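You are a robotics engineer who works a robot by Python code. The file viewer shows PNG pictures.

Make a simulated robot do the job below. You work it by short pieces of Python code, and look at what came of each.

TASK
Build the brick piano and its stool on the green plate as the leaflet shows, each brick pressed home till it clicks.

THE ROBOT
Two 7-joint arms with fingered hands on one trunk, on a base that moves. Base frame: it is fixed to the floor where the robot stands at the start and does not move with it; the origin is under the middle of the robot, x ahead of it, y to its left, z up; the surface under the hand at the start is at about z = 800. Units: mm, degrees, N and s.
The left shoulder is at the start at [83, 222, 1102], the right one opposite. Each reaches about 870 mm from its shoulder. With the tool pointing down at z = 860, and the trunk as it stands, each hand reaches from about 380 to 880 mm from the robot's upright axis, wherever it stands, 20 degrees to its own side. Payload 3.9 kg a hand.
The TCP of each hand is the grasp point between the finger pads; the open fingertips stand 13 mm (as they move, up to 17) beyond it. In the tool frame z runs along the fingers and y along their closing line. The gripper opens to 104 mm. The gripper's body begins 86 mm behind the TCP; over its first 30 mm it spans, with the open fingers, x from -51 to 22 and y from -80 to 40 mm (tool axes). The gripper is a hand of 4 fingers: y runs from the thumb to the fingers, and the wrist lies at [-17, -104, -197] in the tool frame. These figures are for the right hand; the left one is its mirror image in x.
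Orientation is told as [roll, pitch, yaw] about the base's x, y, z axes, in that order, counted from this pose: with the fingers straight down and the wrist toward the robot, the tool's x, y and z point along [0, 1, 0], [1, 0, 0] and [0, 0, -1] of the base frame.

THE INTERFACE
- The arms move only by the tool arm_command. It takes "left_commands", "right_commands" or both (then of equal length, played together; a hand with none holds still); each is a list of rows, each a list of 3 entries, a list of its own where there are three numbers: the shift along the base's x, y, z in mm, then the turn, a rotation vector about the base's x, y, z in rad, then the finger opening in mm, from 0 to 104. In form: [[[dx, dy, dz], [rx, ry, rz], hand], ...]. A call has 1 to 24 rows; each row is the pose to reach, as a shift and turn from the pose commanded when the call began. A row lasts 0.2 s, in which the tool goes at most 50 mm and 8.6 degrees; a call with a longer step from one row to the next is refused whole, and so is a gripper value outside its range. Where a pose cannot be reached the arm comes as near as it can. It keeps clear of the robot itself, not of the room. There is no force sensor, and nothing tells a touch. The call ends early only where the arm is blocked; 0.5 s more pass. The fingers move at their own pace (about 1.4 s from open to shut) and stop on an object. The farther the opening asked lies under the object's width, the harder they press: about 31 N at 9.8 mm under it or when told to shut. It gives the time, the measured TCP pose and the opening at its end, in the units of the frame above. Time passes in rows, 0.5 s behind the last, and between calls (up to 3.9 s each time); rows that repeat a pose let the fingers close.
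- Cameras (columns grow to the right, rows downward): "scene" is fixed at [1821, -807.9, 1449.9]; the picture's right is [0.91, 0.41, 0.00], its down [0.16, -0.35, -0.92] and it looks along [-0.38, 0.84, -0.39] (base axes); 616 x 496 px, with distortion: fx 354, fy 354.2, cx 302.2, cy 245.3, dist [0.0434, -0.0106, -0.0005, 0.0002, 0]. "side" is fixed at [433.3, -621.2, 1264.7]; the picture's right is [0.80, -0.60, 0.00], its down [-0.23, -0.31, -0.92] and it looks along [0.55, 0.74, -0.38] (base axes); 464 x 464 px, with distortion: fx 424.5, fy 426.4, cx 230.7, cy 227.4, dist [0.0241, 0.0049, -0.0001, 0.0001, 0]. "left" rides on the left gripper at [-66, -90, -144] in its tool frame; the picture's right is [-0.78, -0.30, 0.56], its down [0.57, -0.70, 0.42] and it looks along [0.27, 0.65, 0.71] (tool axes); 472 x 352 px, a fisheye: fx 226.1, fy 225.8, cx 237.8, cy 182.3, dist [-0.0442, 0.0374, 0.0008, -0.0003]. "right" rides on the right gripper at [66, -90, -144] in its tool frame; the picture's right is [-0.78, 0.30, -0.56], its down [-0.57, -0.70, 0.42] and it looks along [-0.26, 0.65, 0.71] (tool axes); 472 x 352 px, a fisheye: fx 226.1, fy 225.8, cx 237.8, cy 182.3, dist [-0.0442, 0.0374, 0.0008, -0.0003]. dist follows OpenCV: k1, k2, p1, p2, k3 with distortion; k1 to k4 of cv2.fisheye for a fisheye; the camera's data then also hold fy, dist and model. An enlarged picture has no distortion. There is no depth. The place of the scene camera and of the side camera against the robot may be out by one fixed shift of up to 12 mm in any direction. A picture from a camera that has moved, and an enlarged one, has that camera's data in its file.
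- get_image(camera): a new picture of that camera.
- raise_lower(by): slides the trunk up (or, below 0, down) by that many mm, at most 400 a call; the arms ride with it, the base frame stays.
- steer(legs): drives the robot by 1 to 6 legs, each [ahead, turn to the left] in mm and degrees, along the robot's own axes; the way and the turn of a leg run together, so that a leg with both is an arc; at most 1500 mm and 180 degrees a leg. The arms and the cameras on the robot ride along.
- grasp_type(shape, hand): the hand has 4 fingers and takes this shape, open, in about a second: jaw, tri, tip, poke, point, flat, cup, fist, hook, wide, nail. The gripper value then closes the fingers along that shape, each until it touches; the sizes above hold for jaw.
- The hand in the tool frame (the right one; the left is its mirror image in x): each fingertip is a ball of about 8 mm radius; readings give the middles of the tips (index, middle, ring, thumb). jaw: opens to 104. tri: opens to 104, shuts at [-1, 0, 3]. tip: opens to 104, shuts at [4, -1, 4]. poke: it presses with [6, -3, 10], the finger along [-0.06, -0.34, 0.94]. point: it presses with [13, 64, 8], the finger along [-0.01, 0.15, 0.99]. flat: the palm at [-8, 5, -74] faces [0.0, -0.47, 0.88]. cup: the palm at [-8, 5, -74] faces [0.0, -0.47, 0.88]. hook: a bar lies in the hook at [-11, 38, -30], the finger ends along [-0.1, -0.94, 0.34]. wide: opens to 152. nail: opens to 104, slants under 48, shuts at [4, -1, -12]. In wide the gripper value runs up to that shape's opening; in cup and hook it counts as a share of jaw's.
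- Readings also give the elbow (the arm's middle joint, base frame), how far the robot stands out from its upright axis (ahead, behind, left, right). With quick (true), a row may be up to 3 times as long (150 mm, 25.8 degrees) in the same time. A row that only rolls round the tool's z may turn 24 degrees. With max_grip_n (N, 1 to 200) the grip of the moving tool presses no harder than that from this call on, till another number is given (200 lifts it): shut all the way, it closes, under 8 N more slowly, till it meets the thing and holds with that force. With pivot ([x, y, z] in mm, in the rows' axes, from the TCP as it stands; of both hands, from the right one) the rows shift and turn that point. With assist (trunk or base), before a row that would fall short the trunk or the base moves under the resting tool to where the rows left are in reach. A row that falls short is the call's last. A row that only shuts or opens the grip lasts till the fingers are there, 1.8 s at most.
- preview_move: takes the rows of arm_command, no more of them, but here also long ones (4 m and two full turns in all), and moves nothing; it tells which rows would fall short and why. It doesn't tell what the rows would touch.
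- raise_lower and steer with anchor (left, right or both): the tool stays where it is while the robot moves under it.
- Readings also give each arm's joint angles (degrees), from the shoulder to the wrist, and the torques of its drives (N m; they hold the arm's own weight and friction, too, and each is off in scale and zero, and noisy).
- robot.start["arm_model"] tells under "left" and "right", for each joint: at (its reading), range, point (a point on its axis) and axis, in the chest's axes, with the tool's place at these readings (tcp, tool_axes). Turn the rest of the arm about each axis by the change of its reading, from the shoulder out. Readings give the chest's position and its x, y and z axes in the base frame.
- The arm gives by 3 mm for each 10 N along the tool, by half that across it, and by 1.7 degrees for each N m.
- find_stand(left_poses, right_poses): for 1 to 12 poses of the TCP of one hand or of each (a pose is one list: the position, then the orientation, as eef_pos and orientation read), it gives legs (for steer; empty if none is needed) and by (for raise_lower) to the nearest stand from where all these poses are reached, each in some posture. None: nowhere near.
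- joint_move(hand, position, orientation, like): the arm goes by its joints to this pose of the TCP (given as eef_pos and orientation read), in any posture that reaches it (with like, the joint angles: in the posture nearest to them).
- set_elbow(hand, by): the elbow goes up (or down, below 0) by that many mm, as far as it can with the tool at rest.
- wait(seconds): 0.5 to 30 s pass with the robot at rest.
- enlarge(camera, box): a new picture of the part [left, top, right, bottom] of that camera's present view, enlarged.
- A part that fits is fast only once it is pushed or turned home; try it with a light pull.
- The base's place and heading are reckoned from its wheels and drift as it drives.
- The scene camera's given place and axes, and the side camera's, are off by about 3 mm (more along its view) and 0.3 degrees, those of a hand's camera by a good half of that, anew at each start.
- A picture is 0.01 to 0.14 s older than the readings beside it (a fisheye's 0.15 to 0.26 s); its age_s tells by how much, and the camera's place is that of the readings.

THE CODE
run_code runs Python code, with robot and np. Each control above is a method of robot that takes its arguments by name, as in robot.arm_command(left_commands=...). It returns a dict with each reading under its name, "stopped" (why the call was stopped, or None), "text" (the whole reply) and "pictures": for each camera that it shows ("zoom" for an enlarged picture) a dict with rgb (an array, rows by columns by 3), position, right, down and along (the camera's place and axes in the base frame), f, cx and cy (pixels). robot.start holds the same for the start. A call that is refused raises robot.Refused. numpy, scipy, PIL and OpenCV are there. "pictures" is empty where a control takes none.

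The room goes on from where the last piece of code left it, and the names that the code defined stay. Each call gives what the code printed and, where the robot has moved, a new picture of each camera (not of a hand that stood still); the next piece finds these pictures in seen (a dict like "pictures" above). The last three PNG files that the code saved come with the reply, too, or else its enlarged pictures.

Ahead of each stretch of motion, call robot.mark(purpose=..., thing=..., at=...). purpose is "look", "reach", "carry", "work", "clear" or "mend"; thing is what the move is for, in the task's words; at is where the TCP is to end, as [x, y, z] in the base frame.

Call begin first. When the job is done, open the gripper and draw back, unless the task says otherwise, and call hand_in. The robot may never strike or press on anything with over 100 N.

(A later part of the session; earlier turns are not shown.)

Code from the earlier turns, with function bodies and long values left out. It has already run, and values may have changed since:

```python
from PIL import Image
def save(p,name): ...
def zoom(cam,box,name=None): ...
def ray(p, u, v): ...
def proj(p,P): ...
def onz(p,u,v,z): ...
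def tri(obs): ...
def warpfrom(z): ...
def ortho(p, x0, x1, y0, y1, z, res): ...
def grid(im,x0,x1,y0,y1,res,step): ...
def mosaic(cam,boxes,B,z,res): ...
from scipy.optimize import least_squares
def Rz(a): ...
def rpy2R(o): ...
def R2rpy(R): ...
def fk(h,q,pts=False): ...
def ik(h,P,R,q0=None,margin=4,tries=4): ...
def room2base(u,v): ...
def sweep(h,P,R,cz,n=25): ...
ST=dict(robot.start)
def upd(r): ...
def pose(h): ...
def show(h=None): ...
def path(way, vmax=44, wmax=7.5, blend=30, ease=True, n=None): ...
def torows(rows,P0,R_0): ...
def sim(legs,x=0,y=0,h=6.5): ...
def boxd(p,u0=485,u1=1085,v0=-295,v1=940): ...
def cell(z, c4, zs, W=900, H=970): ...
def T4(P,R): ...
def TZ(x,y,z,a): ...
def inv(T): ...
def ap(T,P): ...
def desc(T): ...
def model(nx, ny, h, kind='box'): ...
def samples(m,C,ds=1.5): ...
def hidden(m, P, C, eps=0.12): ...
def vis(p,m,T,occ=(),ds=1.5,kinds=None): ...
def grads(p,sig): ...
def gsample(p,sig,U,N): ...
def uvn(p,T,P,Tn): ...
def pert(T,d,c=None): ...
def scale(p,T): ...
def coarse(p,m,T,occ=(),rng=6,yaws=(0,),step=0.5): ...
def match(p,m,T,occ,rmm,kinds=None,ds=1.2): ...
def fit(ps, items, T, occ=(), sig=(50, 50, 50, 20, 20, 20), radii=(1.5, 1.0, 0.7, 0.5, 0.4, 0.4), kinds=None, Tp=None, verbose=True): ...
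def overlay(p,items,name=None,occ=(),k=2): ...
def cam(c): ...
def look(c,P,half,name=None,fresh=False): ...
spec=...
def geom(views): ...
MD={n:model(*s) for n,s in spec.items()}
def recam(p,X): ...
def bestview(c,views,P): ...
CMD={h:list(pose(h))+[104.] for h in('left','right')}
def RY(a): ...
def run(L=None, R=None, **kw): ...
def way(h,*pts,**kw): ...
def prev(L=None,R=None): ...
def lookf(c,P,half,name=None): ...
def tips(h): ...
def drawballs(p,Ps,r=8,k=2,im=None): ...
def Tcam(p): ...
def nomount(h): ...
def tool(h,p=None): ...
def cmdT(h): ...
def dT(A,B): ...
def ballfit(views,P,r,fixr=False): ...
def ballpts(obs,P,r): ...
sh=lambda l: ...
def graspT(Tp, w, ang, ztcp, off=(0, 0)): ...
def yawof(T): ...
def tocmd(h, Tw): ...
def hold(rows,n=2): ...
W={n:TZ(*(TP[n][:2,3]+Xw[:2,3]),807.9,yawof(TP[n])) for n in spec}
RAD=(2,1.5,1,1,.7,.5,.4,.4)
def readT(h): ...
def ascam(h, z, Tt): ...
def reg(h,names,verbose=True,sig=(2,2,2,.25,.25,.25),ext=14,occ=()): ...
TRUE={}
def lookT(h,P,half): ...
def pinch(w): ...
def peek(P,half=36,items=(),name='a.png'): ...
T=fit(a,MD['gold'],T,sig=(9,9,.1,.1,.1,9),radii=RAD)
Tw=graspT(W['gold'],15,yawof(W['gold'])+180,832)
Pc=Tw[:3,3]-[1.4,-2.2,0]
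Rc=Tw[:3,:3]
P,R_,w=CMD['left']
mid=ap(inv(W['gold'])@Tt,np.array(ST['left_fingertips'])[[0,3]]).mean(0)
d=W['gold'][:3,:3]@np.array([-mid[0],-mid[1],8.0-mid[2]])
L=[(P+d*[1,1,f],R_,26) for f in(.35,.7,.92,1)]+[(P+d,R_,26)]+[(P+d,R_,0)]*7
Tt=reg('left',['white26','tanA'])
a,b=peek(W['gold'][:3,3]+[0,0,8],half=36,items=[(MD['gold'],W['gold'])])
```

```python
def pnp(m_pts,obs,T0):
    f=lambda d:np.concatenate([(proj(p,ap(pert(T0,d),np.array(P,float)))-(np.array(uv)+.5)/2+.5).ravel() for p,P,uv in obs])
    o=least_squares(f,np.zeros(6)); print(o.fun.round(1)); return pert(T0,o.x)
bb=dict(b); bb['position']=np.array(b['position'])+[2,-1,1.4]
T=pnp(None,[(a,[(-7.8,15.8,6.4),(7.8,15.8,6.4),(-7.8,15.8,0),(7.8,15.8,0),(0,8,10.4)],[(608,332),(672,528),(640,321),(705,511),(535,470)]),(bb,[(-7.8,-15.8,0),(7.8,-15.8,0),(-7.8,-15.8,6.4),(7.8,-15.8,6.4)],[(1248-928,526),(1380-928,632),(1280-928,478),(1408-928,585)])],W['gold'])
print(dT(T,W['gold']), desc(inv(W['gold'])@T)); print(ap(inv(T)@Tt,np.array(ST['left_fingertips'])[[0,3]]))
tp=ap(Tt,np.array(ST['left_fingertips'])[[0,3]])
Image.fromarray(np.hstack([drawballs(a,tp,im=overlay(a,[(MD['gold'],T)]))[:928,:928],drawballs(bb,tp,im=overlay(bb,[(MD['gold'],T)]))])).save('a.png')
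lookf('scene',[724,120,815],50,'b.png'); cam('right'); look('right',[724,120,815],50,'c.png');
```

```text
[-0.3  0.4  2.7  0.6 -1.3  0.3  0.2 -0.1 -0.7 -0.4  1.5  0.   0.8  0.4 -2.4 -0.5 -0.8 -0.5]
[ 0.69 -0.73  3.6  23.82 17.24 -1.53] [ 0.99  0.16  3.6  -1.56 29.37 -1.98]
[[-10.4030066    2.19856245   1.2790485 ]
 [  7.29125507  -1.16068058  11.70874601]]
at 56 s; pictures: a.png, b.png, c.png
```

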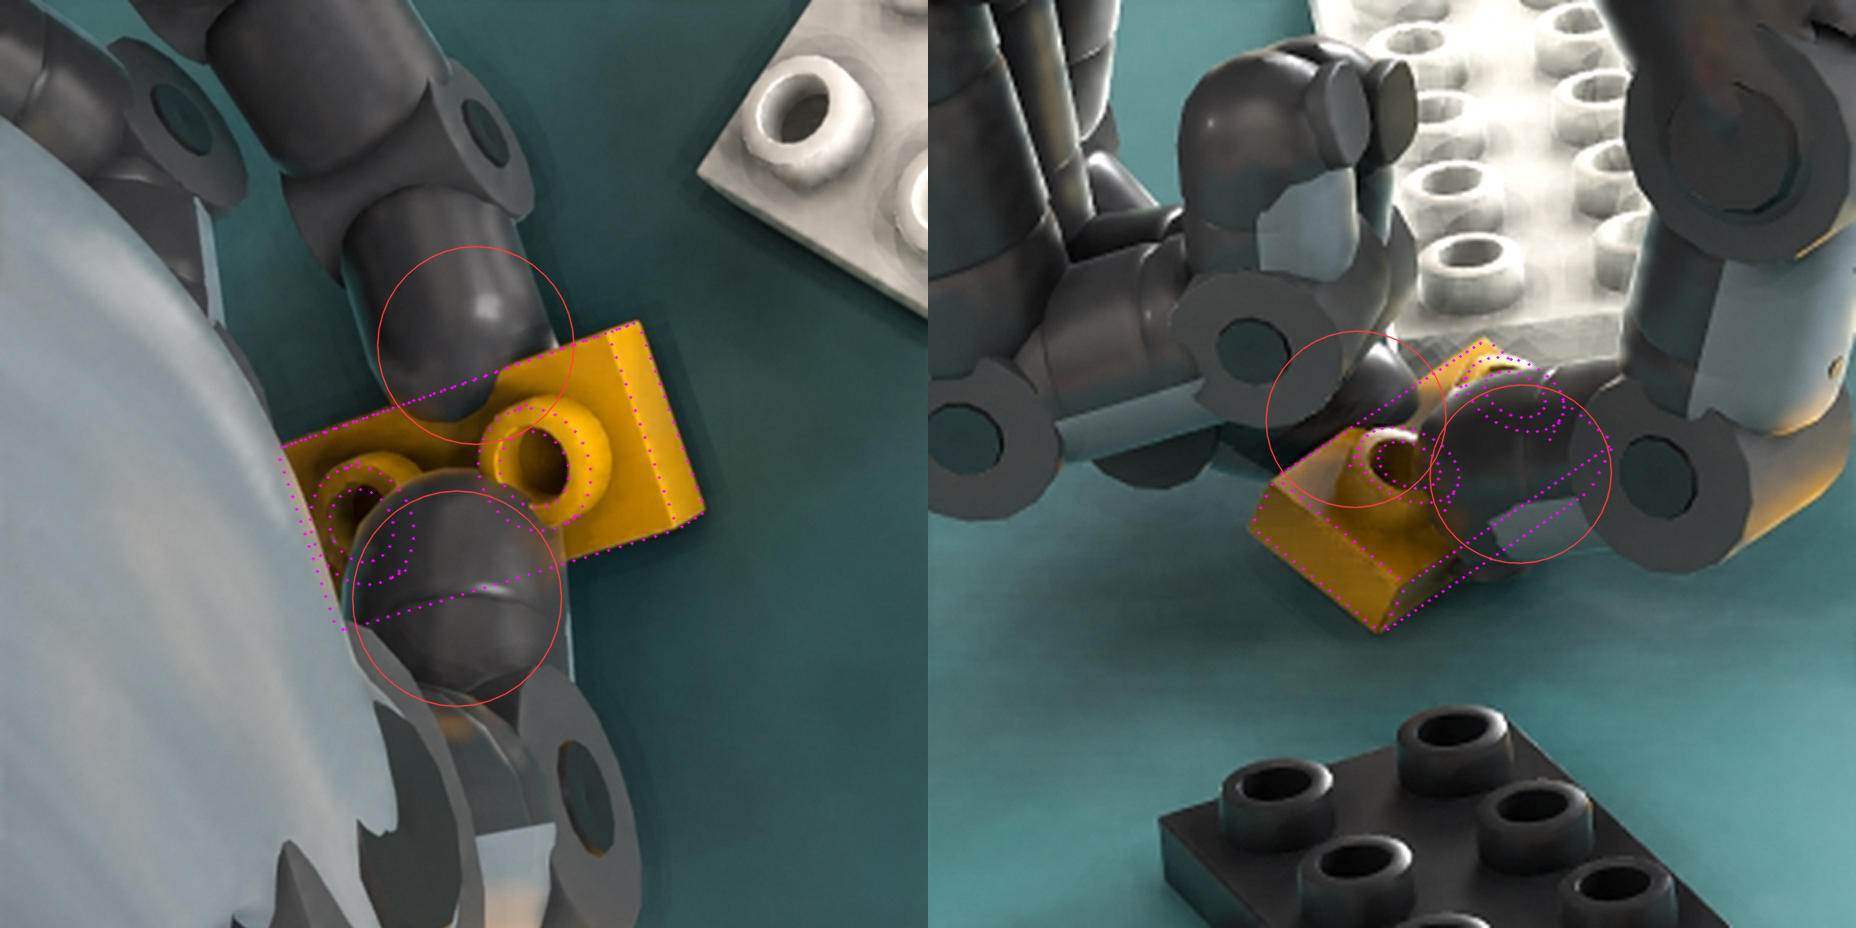

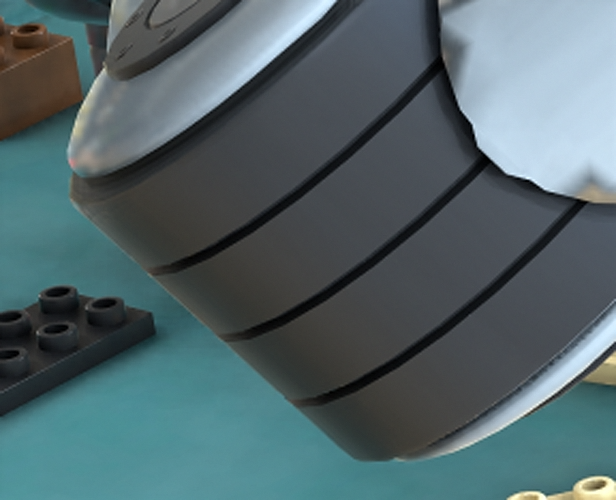

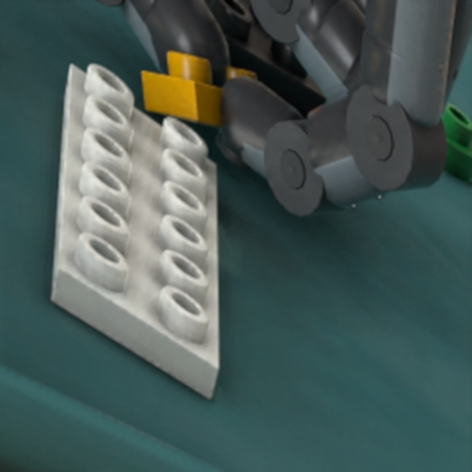

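```python
P,R_,w=CMD['left']
L=[(P,R_,w) for w in(8,12,16,20,25,27)]+[(P+[0,0,2],R_,27),(P+[0,0,4.2],R_,27)]
run(hold(L,2))
def state(n,names=('white26','tanA'),rng=6,free=False,half=36,show_=True):
    Tt=reg('left',list(names)); a=lookT('left',W[n][:3,3]+[0,0,6],half)
    T=coarse(a,MD[n],W[n],rng=rng,yaws=range(-9,10,3)); T=fit(a,MD[n],T,sig=(9,9,3,9,9,9) if free else (9,9,.1,.1,.1,9),radii=RAD)
    print(n,desc(T),'moved',dT(T,W[n])); tp=np.array(ST['left_fingertips'])[[0,3]]
    print('tips in part frame',ap(inv(T)@Tt,tp).round(1).tolist(),'torq',ST['left_joint torques'])
    if show_: peek(T[:3,3]+[0,0,8],half=half,items=[(MD[n],T)])
    return T
W['gold']=state('gold')
```

```text
left meas [719.2 119.5 806.5] -cmd [-0.2 -0.5 -1.3] [0.1 0.1 0.2] w 27 27.9 tips [-8.8, 20.6, -11.7] [-0.5, -22.4, -12.9] t 59.1
  fit n 1866/2008 med|r| 0.29 px sd [0.03 0.04 0.08 0.09 0.1  0.03]
  true-camimplied [ 0.67 -1.21 -1.62  0.   -0.01 -0.2 ] true-cmd [ 0.83 -2.16 -1.92  0.03 -0.02  0.13] true-read [ 0.98 -1.68 -0.63 -0.04 -0.09 -0.04]
  fit n 197/206 med|r| 0.45 px sd [0.09 0.04 0.1  0.1  0.1  0.23]
gold [724.11 121.59 807.87   0.01  -0.   -58.27] moved [-0.09  1.09 -0.03  0.   -0.01 -2.17]
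tips in part frame [[-21.1, -2.7, 9.7], [22.5, 1.5, 10.9]] torq [15.22, 4.91, 8.11, 5.38, -0.83, 0.8, 0.0]
at 59 s; pictures: scene, left, side, a.png
```

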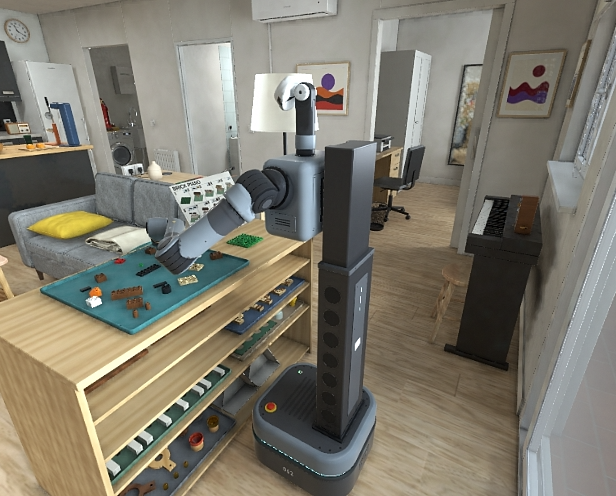

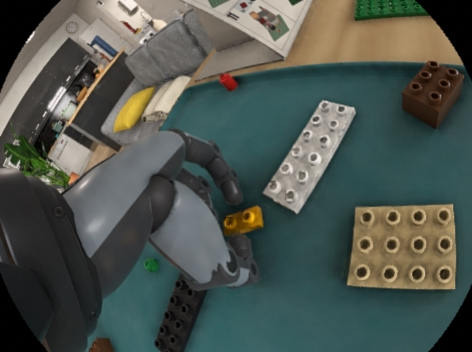

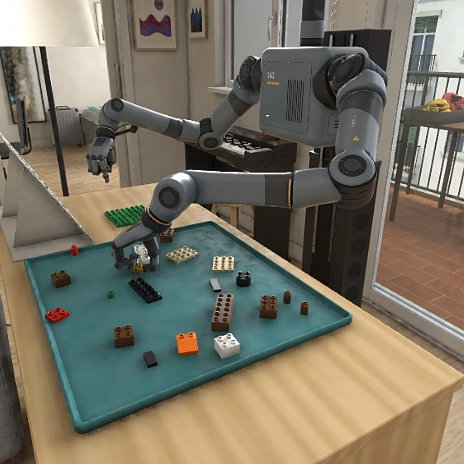

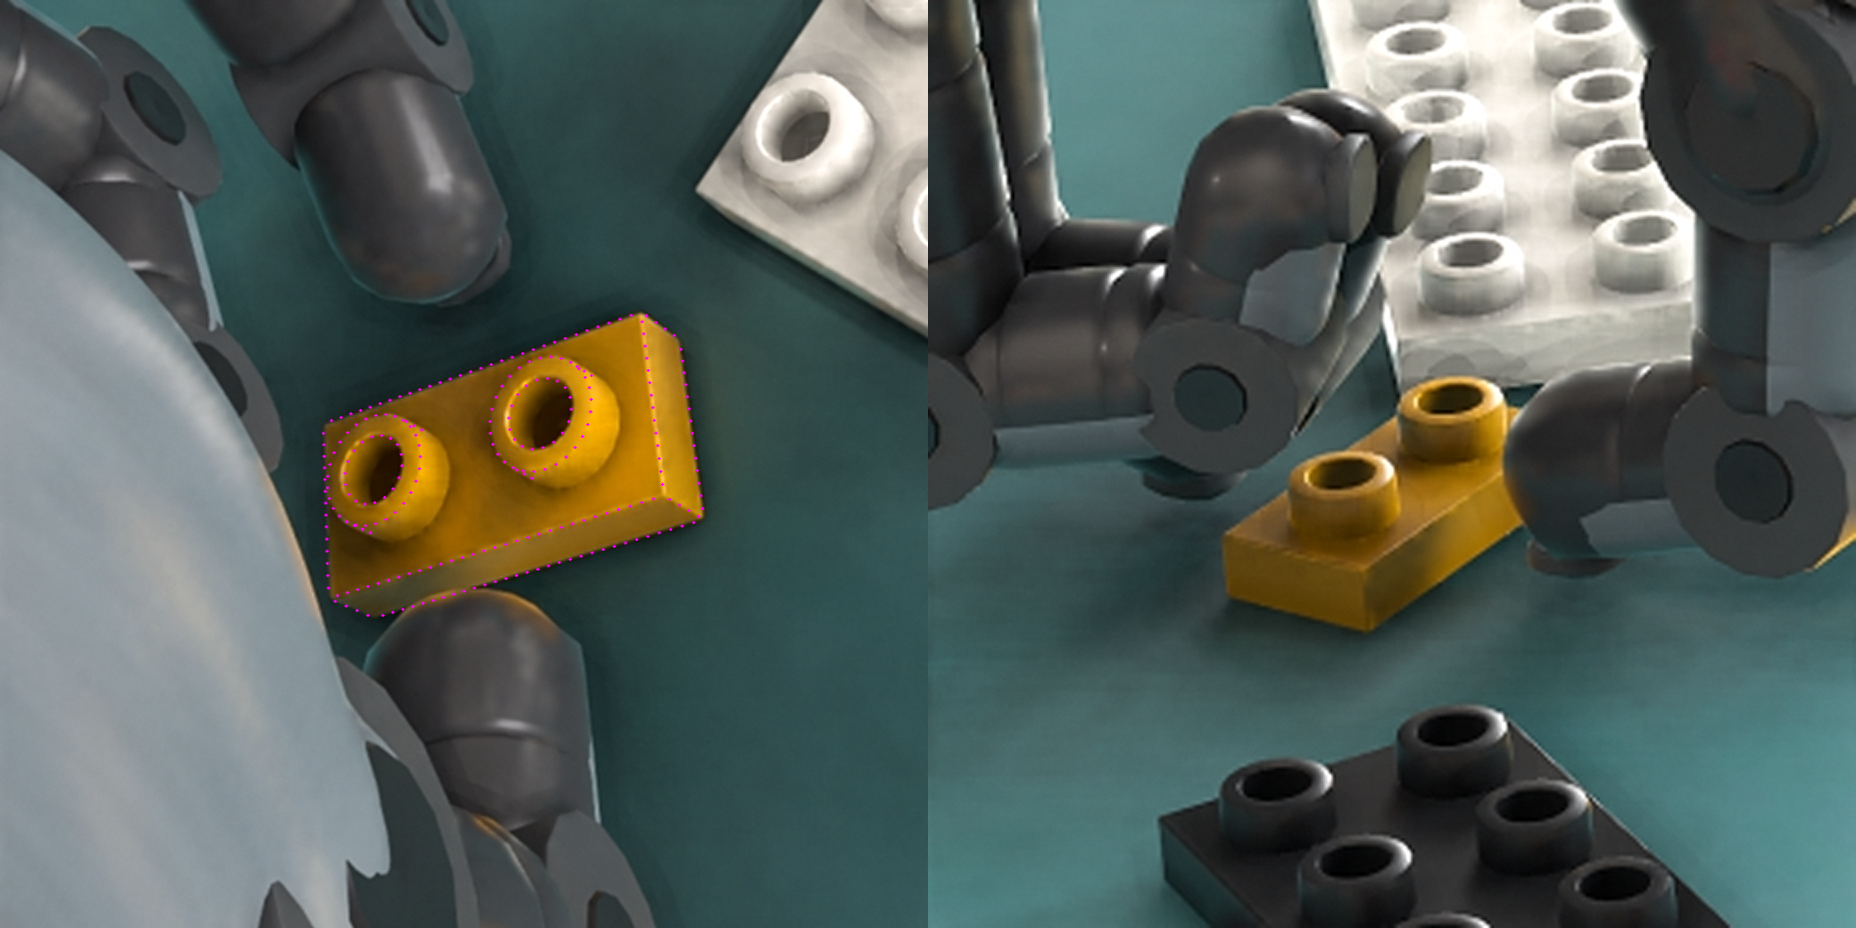

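```python
P,R_,w=CMD['left']; P2=P+[0,0,1.3]+W['gold'][:3,:3]@[-.6,.6,0]
L=[(P2,R_,27),(P2,R_,22)]+[(P2,R_,10)]*7
run(L,max_grip_n=3)
T=state('gold',free=True,rng=3)
```

```text
left meas [719.5 120.  808.6] -cmd [-0.  -0.8 -0.5] [0.1 0.1 0.2] w 10 10.2 tips [-7.8, 13.0, -12.5] [-0.3, -13.7, -13.2] t 61.9
  fit n 1867/2002 med|r| 0.27 px sd [0.03 0.04 0.08 0.09 0.1  0.03]
  true-camimplied [-0.35 -0.45 -1.76  0.06  0.01 -0.06] true-cmd [ 0.66 -2.18 -0.99  0.05 -0.01  0.1 ] true-read [ 0.71 -1.37 -0.5  -0.02 -0.08 -0.07]
  fit n 158/206 med|r| 0.40 px sd [0.45 0.11 0.55 0.65 0.6  0.38]
gold [723.16 122.28 807.05  -0.22  -1.05 -51.81] moved [-0.95  0.69 -0.82 -0.99 -0.42  6.46]
tips in part frame [[-12.8, 0.8, 13.8], [14.8, -2.0, 14.0]] torq [14.06, 5.25, 7.99, 5.06, -0.73, 0.71, 0.03]
at 62 s; pictures: scene, left, side, a.png
```

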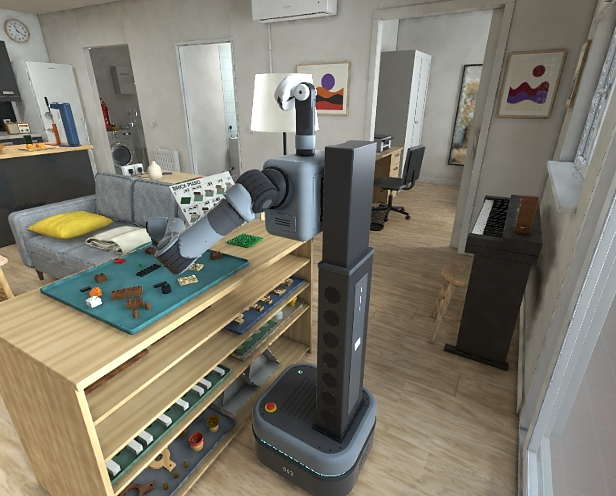

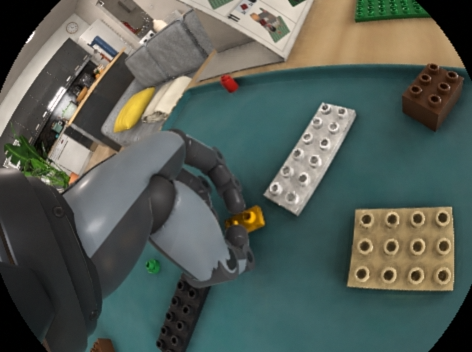

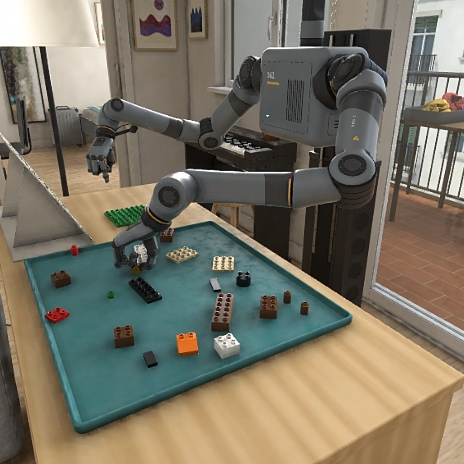

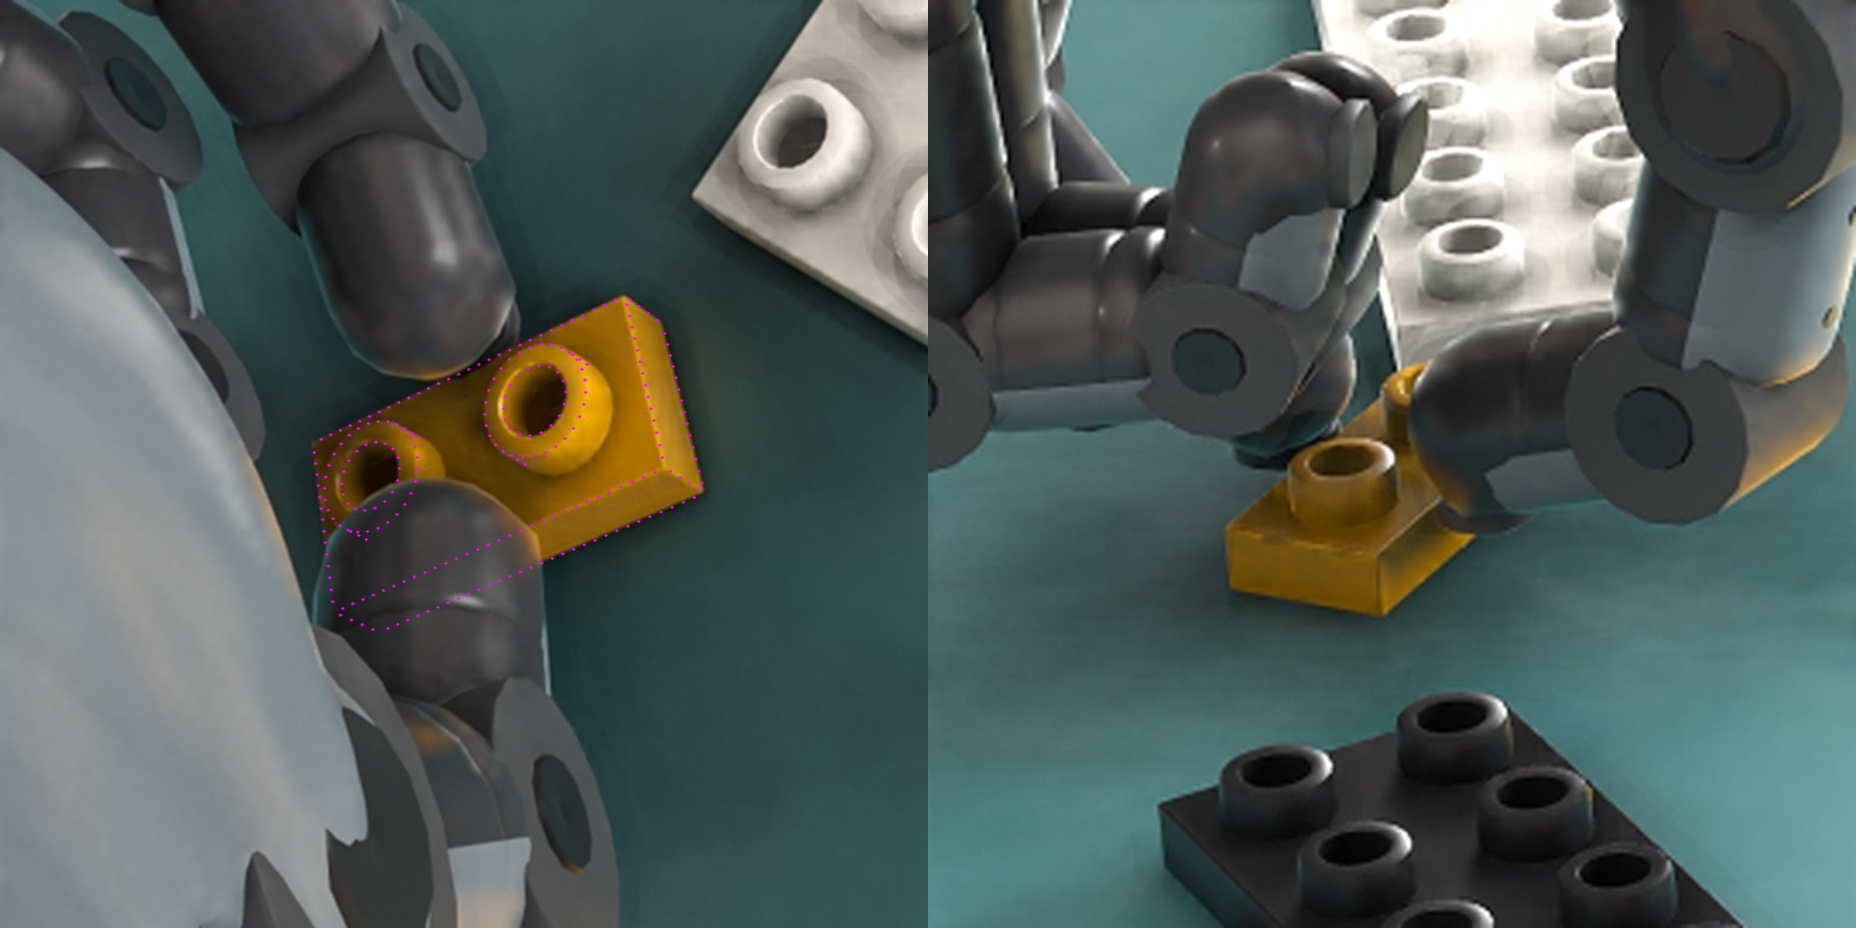

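```python
W['gold']=TZ(723.6,122.1,807.9,-51.8)
P,R_,w=CMD['left']
run([(P,R_,6.5)]*3,max_grip_n=2)
T=state('gold',free=True,rng=3)
```

```text
left meas [719.6 119.8 808.5] -cmd [ 0.1 -1.  -0.6] [0.1 0.1 0.2] w 6.5 9.1 tips [-8.0, 10.9, -12.0] [-1.1, -12.4, -13.8] t 62.7
  fit n 1882/2000 med|r| 0.27 px sd [0.03 0.04 0.08 0.09 0.1  0.03]
  true-camimplied [-0.39 -0.47 -1.8   0.05  0.02 -0.05] true-cmd [ 0.75 -2.4  -1.04  0.04 -0.01  0.12] true-read [ 0.7  -1.39 -0.45 -0.02 -0.08 -0.05]
  fit n 162/206 med|r| 0.51 px sd [0.45 0.11 0.55 0.68 0.58 0.37]
gold [722.21 122.95 807.19  -0.03  -2.33 -53.91] moved [-1.39  0.85 -0.71 -1.88 -1.38 -2.11]
tips in part frame [[-9.2, 1.3, 13.3], [15.0, -0.6, 14.1]] torq [13.63, 5.3, 8.1, 5.39, -0.69, 0.76, 0.01]
at 63 s; pictures: scene, side, a.png
```

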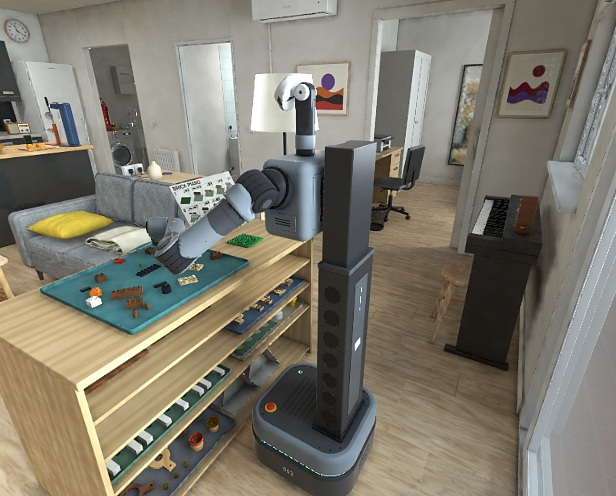

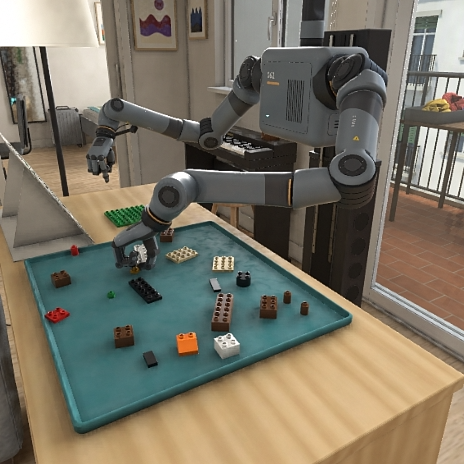

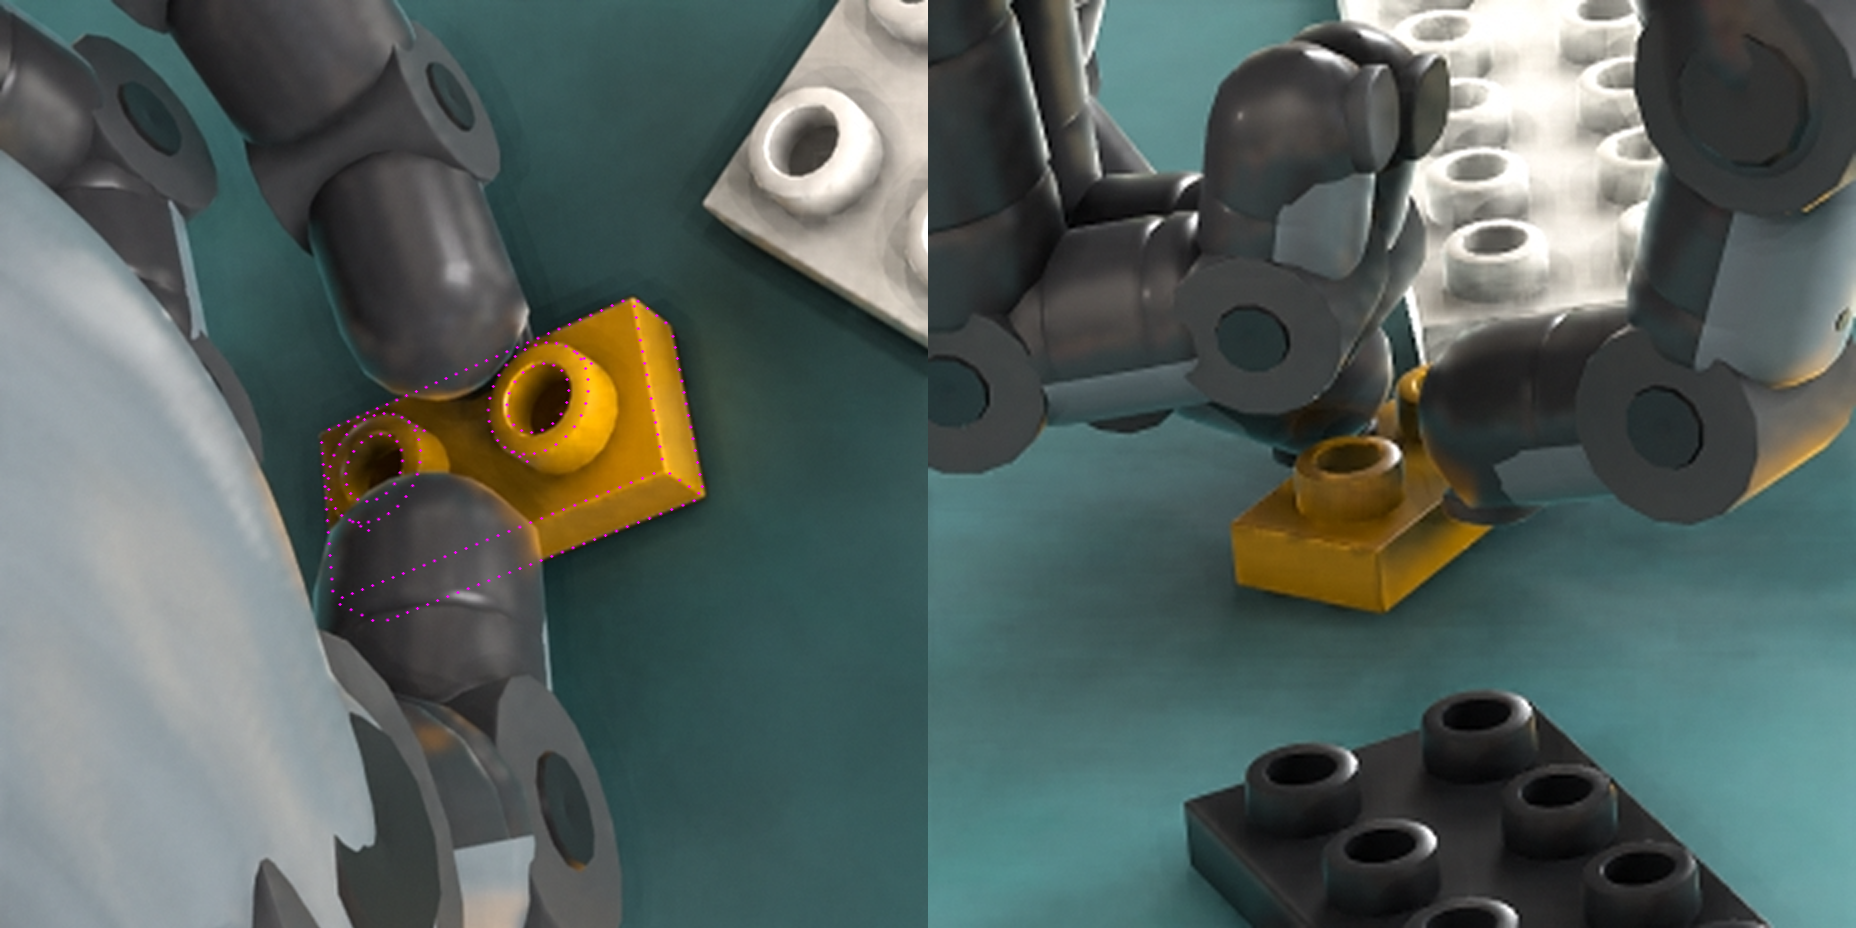

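```python
robot.mark(purpose='carry',thing='yellow 1x2 plate',at=[831,479,815])
P,R_,w=CMD['left']; Tin0=inv(TRUE['left'])@T
run([(P+[0,0,z],R_,w) for z in(4,11,19,25,25,25)])
Tt=reg('left',['white26','tanA'])
def inhand(n,Tin,half=None,rng=3,sig=(3,3,3,8,8,8),name='a.png',occ=()):
    Tt=TRUE['left']; T=Tt@Tin; half=half or max(MD[n]['nx'],MD[n]['ny'])*8+14
    a=lookT('left',ap(T,[0,0,MD[n]['h']*.7]),half); oc=list(occ)+[(handocc(),Tt)]
    T1=coarse(a,MD[n],T,occ=oc,rng=rng,yaws=(-4,-2,0,2,4) if spec[n][:2]!=(1,1) else (0,)); T1=fit(a,MD[n],T1,occ=oc,sig=sig,radii=RAD,Tp=T); inhand.z=a
    Tn=inv(Tt)@T1; print(n,desc(T1),'slip in tool axes',dT(Tn,Tin),'tips',ap(inv(Tn),np.array(ST['left_fingertips'])[[0,3]]).round(1).tolist())
    if name: overlay(a,[(MD[n],T1)],name,occ=oc)
    return Tn
def handocc():
    i,_,_,t=np.array(ST['left_fingertips'],float)
    if ST['left_shape']=='nail' and ST['left_width']<36: return dict(caps=[(i+[0,.5,0],i+[0,20,-7],7.5),(t+[0,1,0],t+[0,-17,-4],9.3),(t+[0,-17,-4],t+[0,-25,-30],11),(t+[5,-20,-30],t+[8,-25,-70],19)])
    return dict(caps=[(i,i+[0,14,-15],7.8),(t+[0,1,0],t+[0,-7,-18],9.5),(t+[0,-7,-18],t+[0,-9,-42],11),(t+[3,-9,-42],t+[8,-10,-80],19)])
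Tin=inhand('gold',Tin0,half=34,name=None)
a,b=peek((Tt@Tin)[:3,3]+[0,0,4],items=[(MD['gold'],Tt@Tin)])
```

```text
left meas [720.  121.7 834.2] -cmd [0.5 0.9 0.1] [0.1 0.1 0.2] w 6.5 5.9 tips [-7.4, 10.0, -12.1] [-0.4, -12.2, -12.8] t 64.0
  fit n 1760/1907 med|r| 0.27 px sd [0.03 0.04 0.11 0.1  0.12 0.03]
  true-camimplied [ 1.45 -0.49 -1.8   0.06  0.   -0.07] true-cmd [ 0.93 -2.16 -1.84  0.03  0.08  0.08] true-read [ 0.47 -3.06 -1.95 -0.04  0.01 -0.09]
  fit n 32/141 med|r| 0.26 px sd [1.41 0.74 2.09 3.04 3.86 2.38]
gold [721.51 126.81 832.37  -1.74   2.52 -53.68] slip in tool axes [-2.11  3.07 -0.98 -5.04  0.6  -0.27] tips [[-5.8, -0.8, 11.7], [17.3, -3.2, 13.3]]
at 64 s; pictures: scene, left, side, a.png
```

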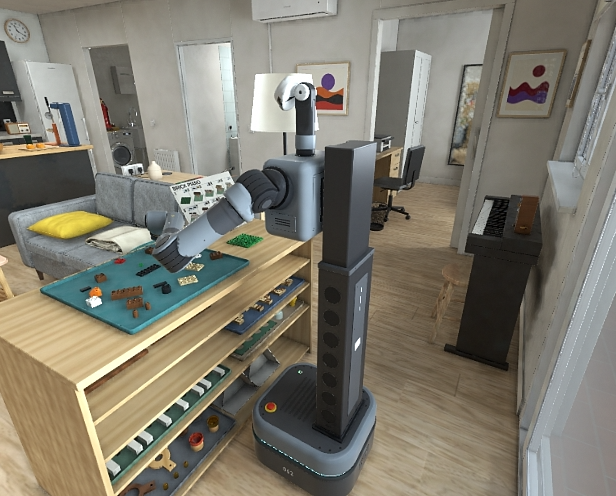

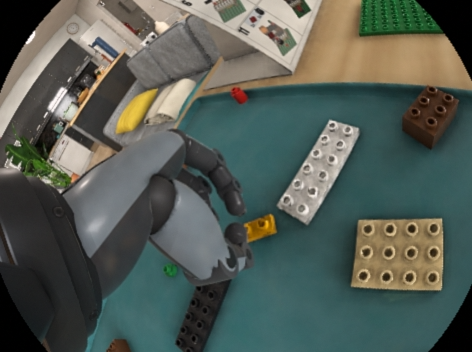

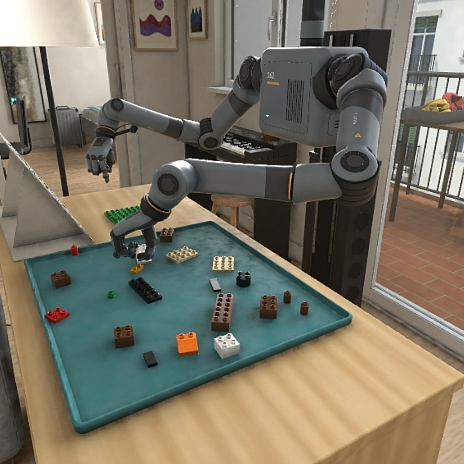

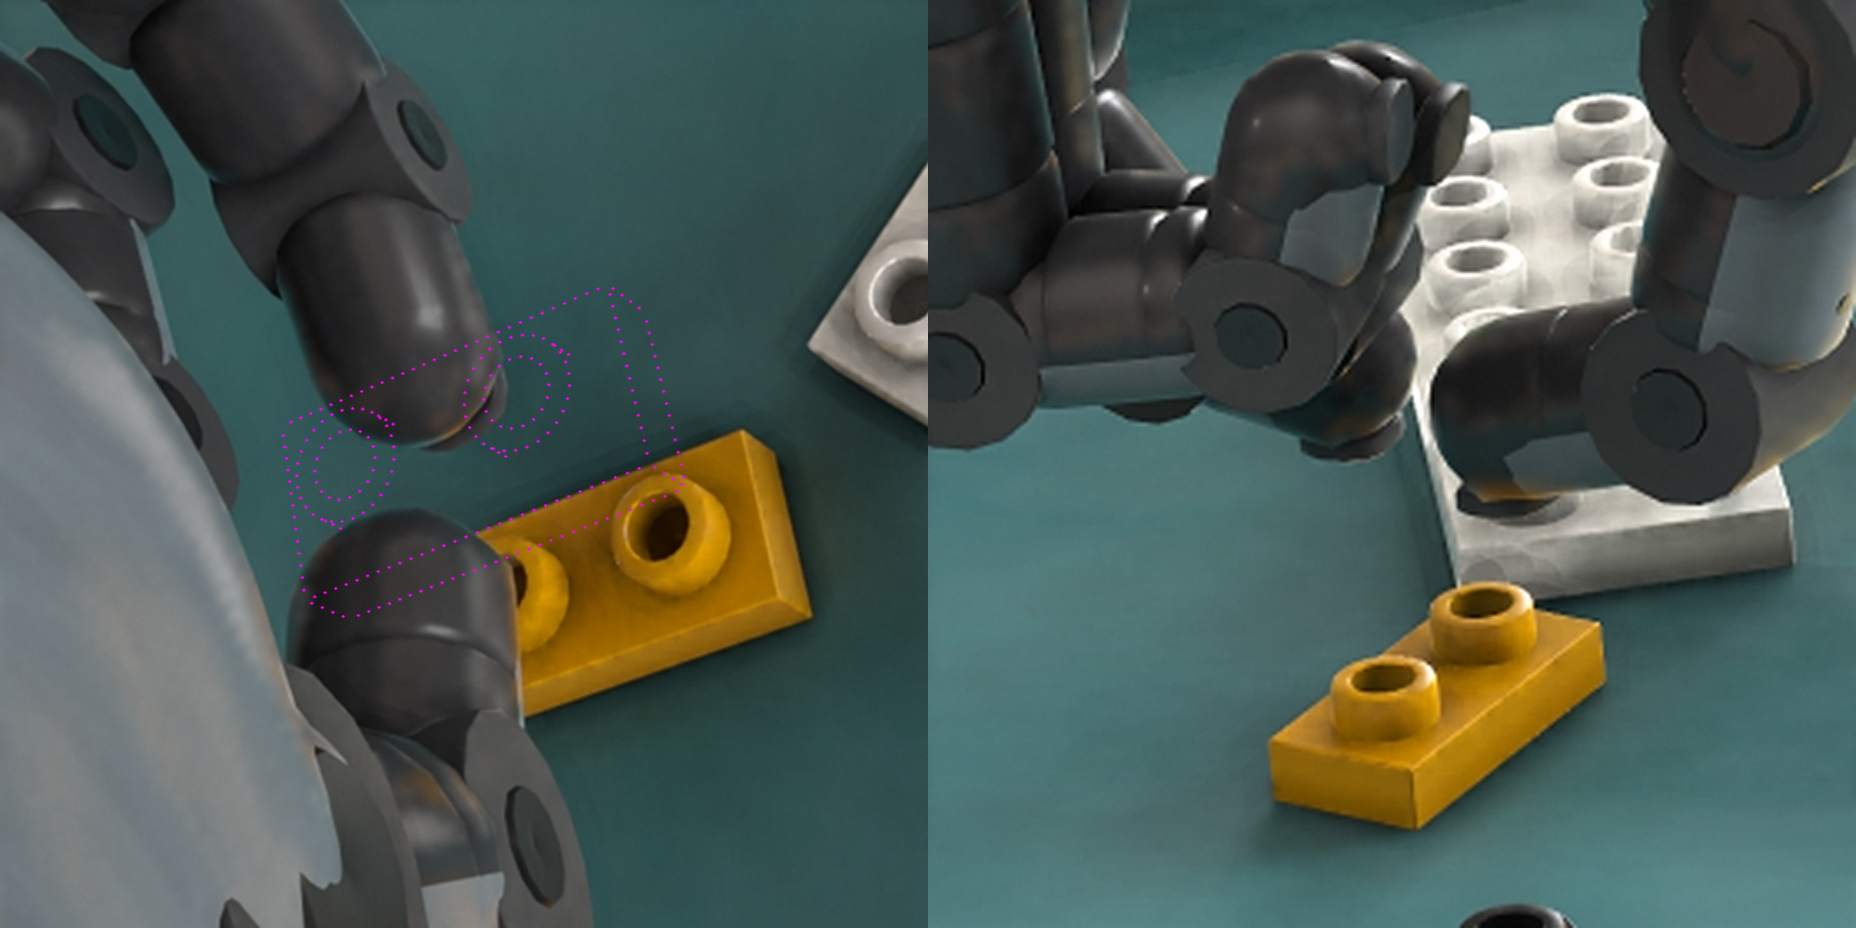

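```python
robot.mark(purpose='mend',thing='yellow 1x2 plate',at=[719,120,803])
W['gold']=state('gold',show_=False)
def pinchN(w):
    ws=[0,6,10.2,26.8]
    i=np.array([np.interp(w,ws,v) for v in([-7,-7.4,-7.9,-9.3],[7.5,10.3,13,20.3],[-12,-12.1,-12.5,-12.5])]); t=np.array([np.interp(w,ws,v) for v in([0,-.4,-.4,-.7],[-9,-11.8,-13.7,-22.5],[-12.8,-12.8,-13.2,-12.8])])
    return i,t
i,t=pinchN(14); Rw=RY(yawof(W['gold'])+180+14)
Pw=W['gold'][:3,3]-Rw@((i+t)/2)+[0,0,7.3]
Pc=Pw-[0.8,-2.2,-0.6]; Rc=Rw@TRUE['left'][:3,:3].T@CMD['left'][1]; print(Pc)
L=[(Pc+[0,0,z],Rc,25) for z in(24,17,10,5,1.5,0)]+[(Pc,Rc,25)]+[(Pc,Rc,12.5)]*7
run(L,max_grip_n=1.5)
T=state('gold',free=True,rng=3)
```

```text
fit n 1757/1907 med|r| 0.27 px sd [0.03 0.04 0.11 0.1  0.12 0.03]
  true-camimplied [ 1.45 -0.49 -1.8   0.06  0.01 -0.07] true-cmd [ 0.93 -2.16 -1.84  0.03  0.08  0.08] true-read [ 0.48 -3.06 -1.95 -0.04  0.01 -0.09]
  fit n 160/206 med|r| 0.65 px sd [0.09 0.05 0.1  0.1  0.1  0.3 ]
gold [722.33 123.42 807.88   0.    -0.01 -54.87] moved [-1.27  1.32 -0.02 -0.01 -0.01 -3.07]
tips in part frame [[-8.5, 0.7, 36.5], [14.7, -1.1, 37.1]] torq [15.3, 4.59, 8.48, 5.08, -0.81, 0.79, 0.01]
[718.28916317 122.67607779 802.97851995]
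left meas [719.  121.9 802.9] -cmd [ 0.7 -0.8 -0.1] [ 0.1  0.  -0.2] w 12.5 13.5 tips [-8.0, 11.9, -12.3] [-1.0, -16.1, -13.5] t 66.9
  fit n 1789/1926 med|r| 0.27 px sd [0.03 0.04 0.08 0.09 0.1  0.03]
  true-camimplied [-0.7  -0.15 -1.02  0.03  0.   -0.15] true-cmd [ 1.35 -2.39 -0.24  0.09  0.01 -0.06] true-read [ 0.64 -1.61 -0.17 -0.02 -0.01  0.09]
  fit n 171/206 med|r| 0.41 px sd [0.45 0.1  0.52 0.59 0.57 0.33]
gold [722.73 122.35 807.21  -0.06  -0.72 -55.04] moved [ 0.41 -1.07 -0.68 -0.61 -0.35 -0.17]
tips in part frame [[-13.5, 1.1, 8.0], [15.4, 1.1, 8.8]] torq [13.67, 5.23, 7.82, 5.11, -0.79, 0.61, -0.04]
at 67 s; pictures: scene, left, side, a.png
```

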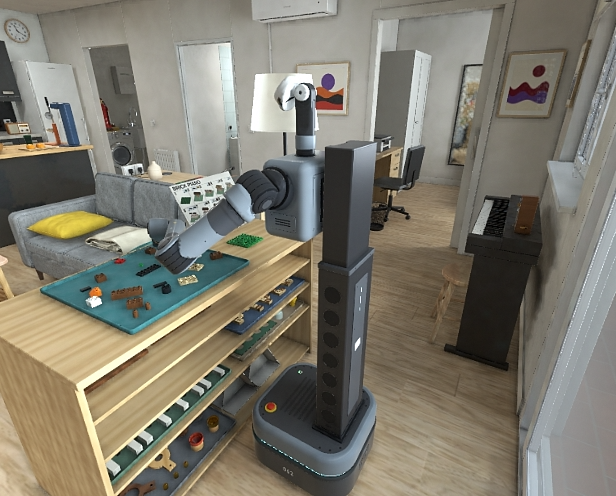

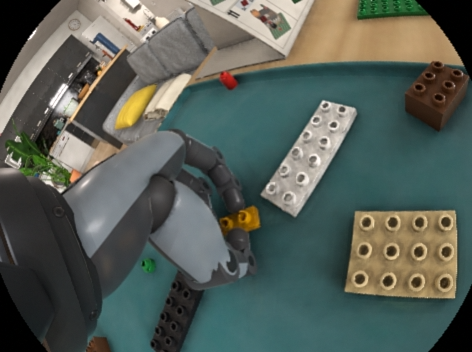

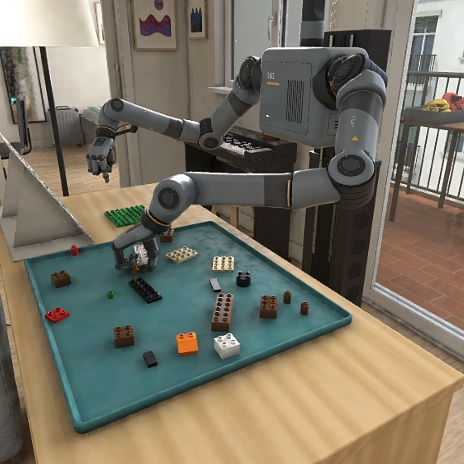

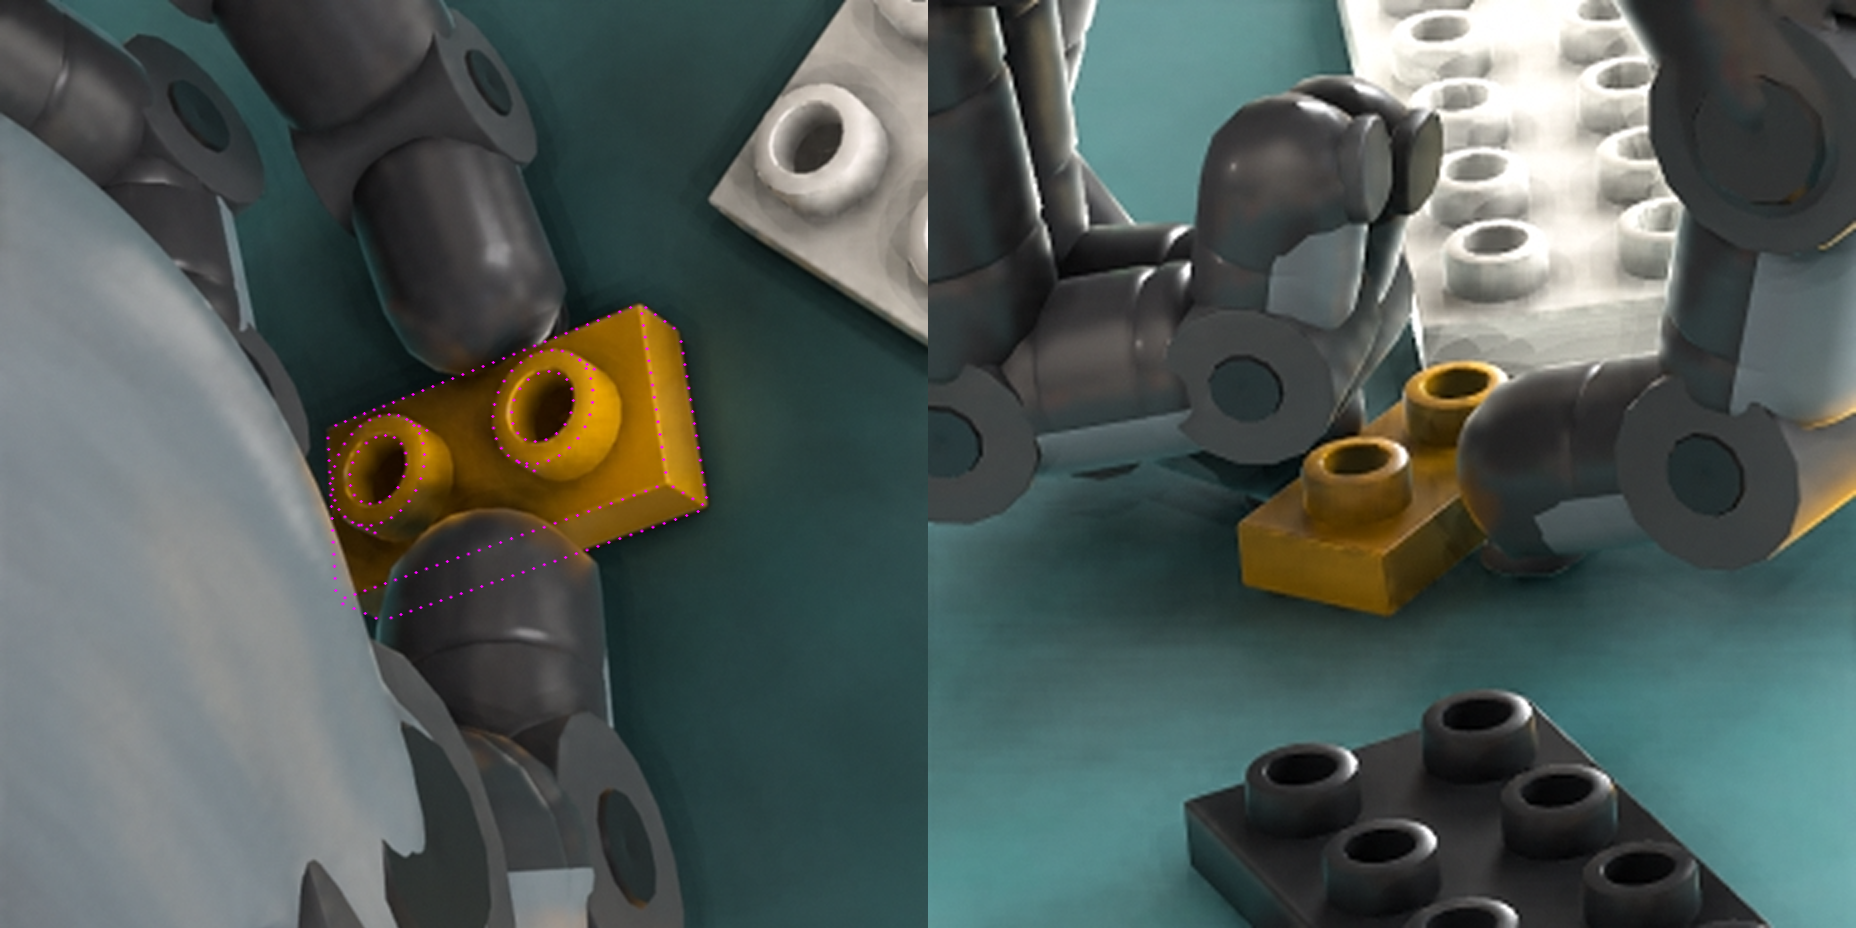

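```python
P,R_,w=CMD['left']; W['gold']=TZ(723.2,122.1,807.9,-55.0); Tin0=inv(TRUE['left'])@W['gold']
run([(P+[0,0,z],R_,w) for z in(4,10,14,14,14)])
Tt=reg('left',['white26','tanA'])
Tin=inhand('gold',Tin0,half=34,name=None)
a,b=peek((Tt@Tin)[:3,3]+[0,0,4],items=[(MD['gold'],Tt@Tin)])
```

```text
left meas [718.5 123.1 817.2] -cmd [0.2 0.4 0.2] [ 0.1  0.  -0.2] w 12.5 13.5 tips [-8.3, 13.4, -11.9] [-0.9, -15.7, -12.9] t 68.0
  fit n 1722/1848 med|r| 0.27 px sd [0.03 0.04 0.09 0.09 0.11 0.03]
  true-camimplied [-0.07 -1.35 -2.46  0.05  0.02 -0.02] true-cmd [ 0.52 -2.83 -1.15  0.06  0.1  -0.07] true-read [ 0.31 -3.26 -1.37 -0.04  0.08  0.08]
  fit n 53/123 med|r| 1.03 px sd [1.   0.24 1.16 1.57 1.11 1.06]
gold [725.75 117.86 821.83  -1.81   2.57 -56.16] slip in tool axes [ 0.65 -5.04 -0.84 -2.9   1.03  1.1 ] tips [[-20.8, -0.3, 5.0], [9.1, 0.1, 7.3]]
at 68 s; pictures: scene, left, side, a.png
```

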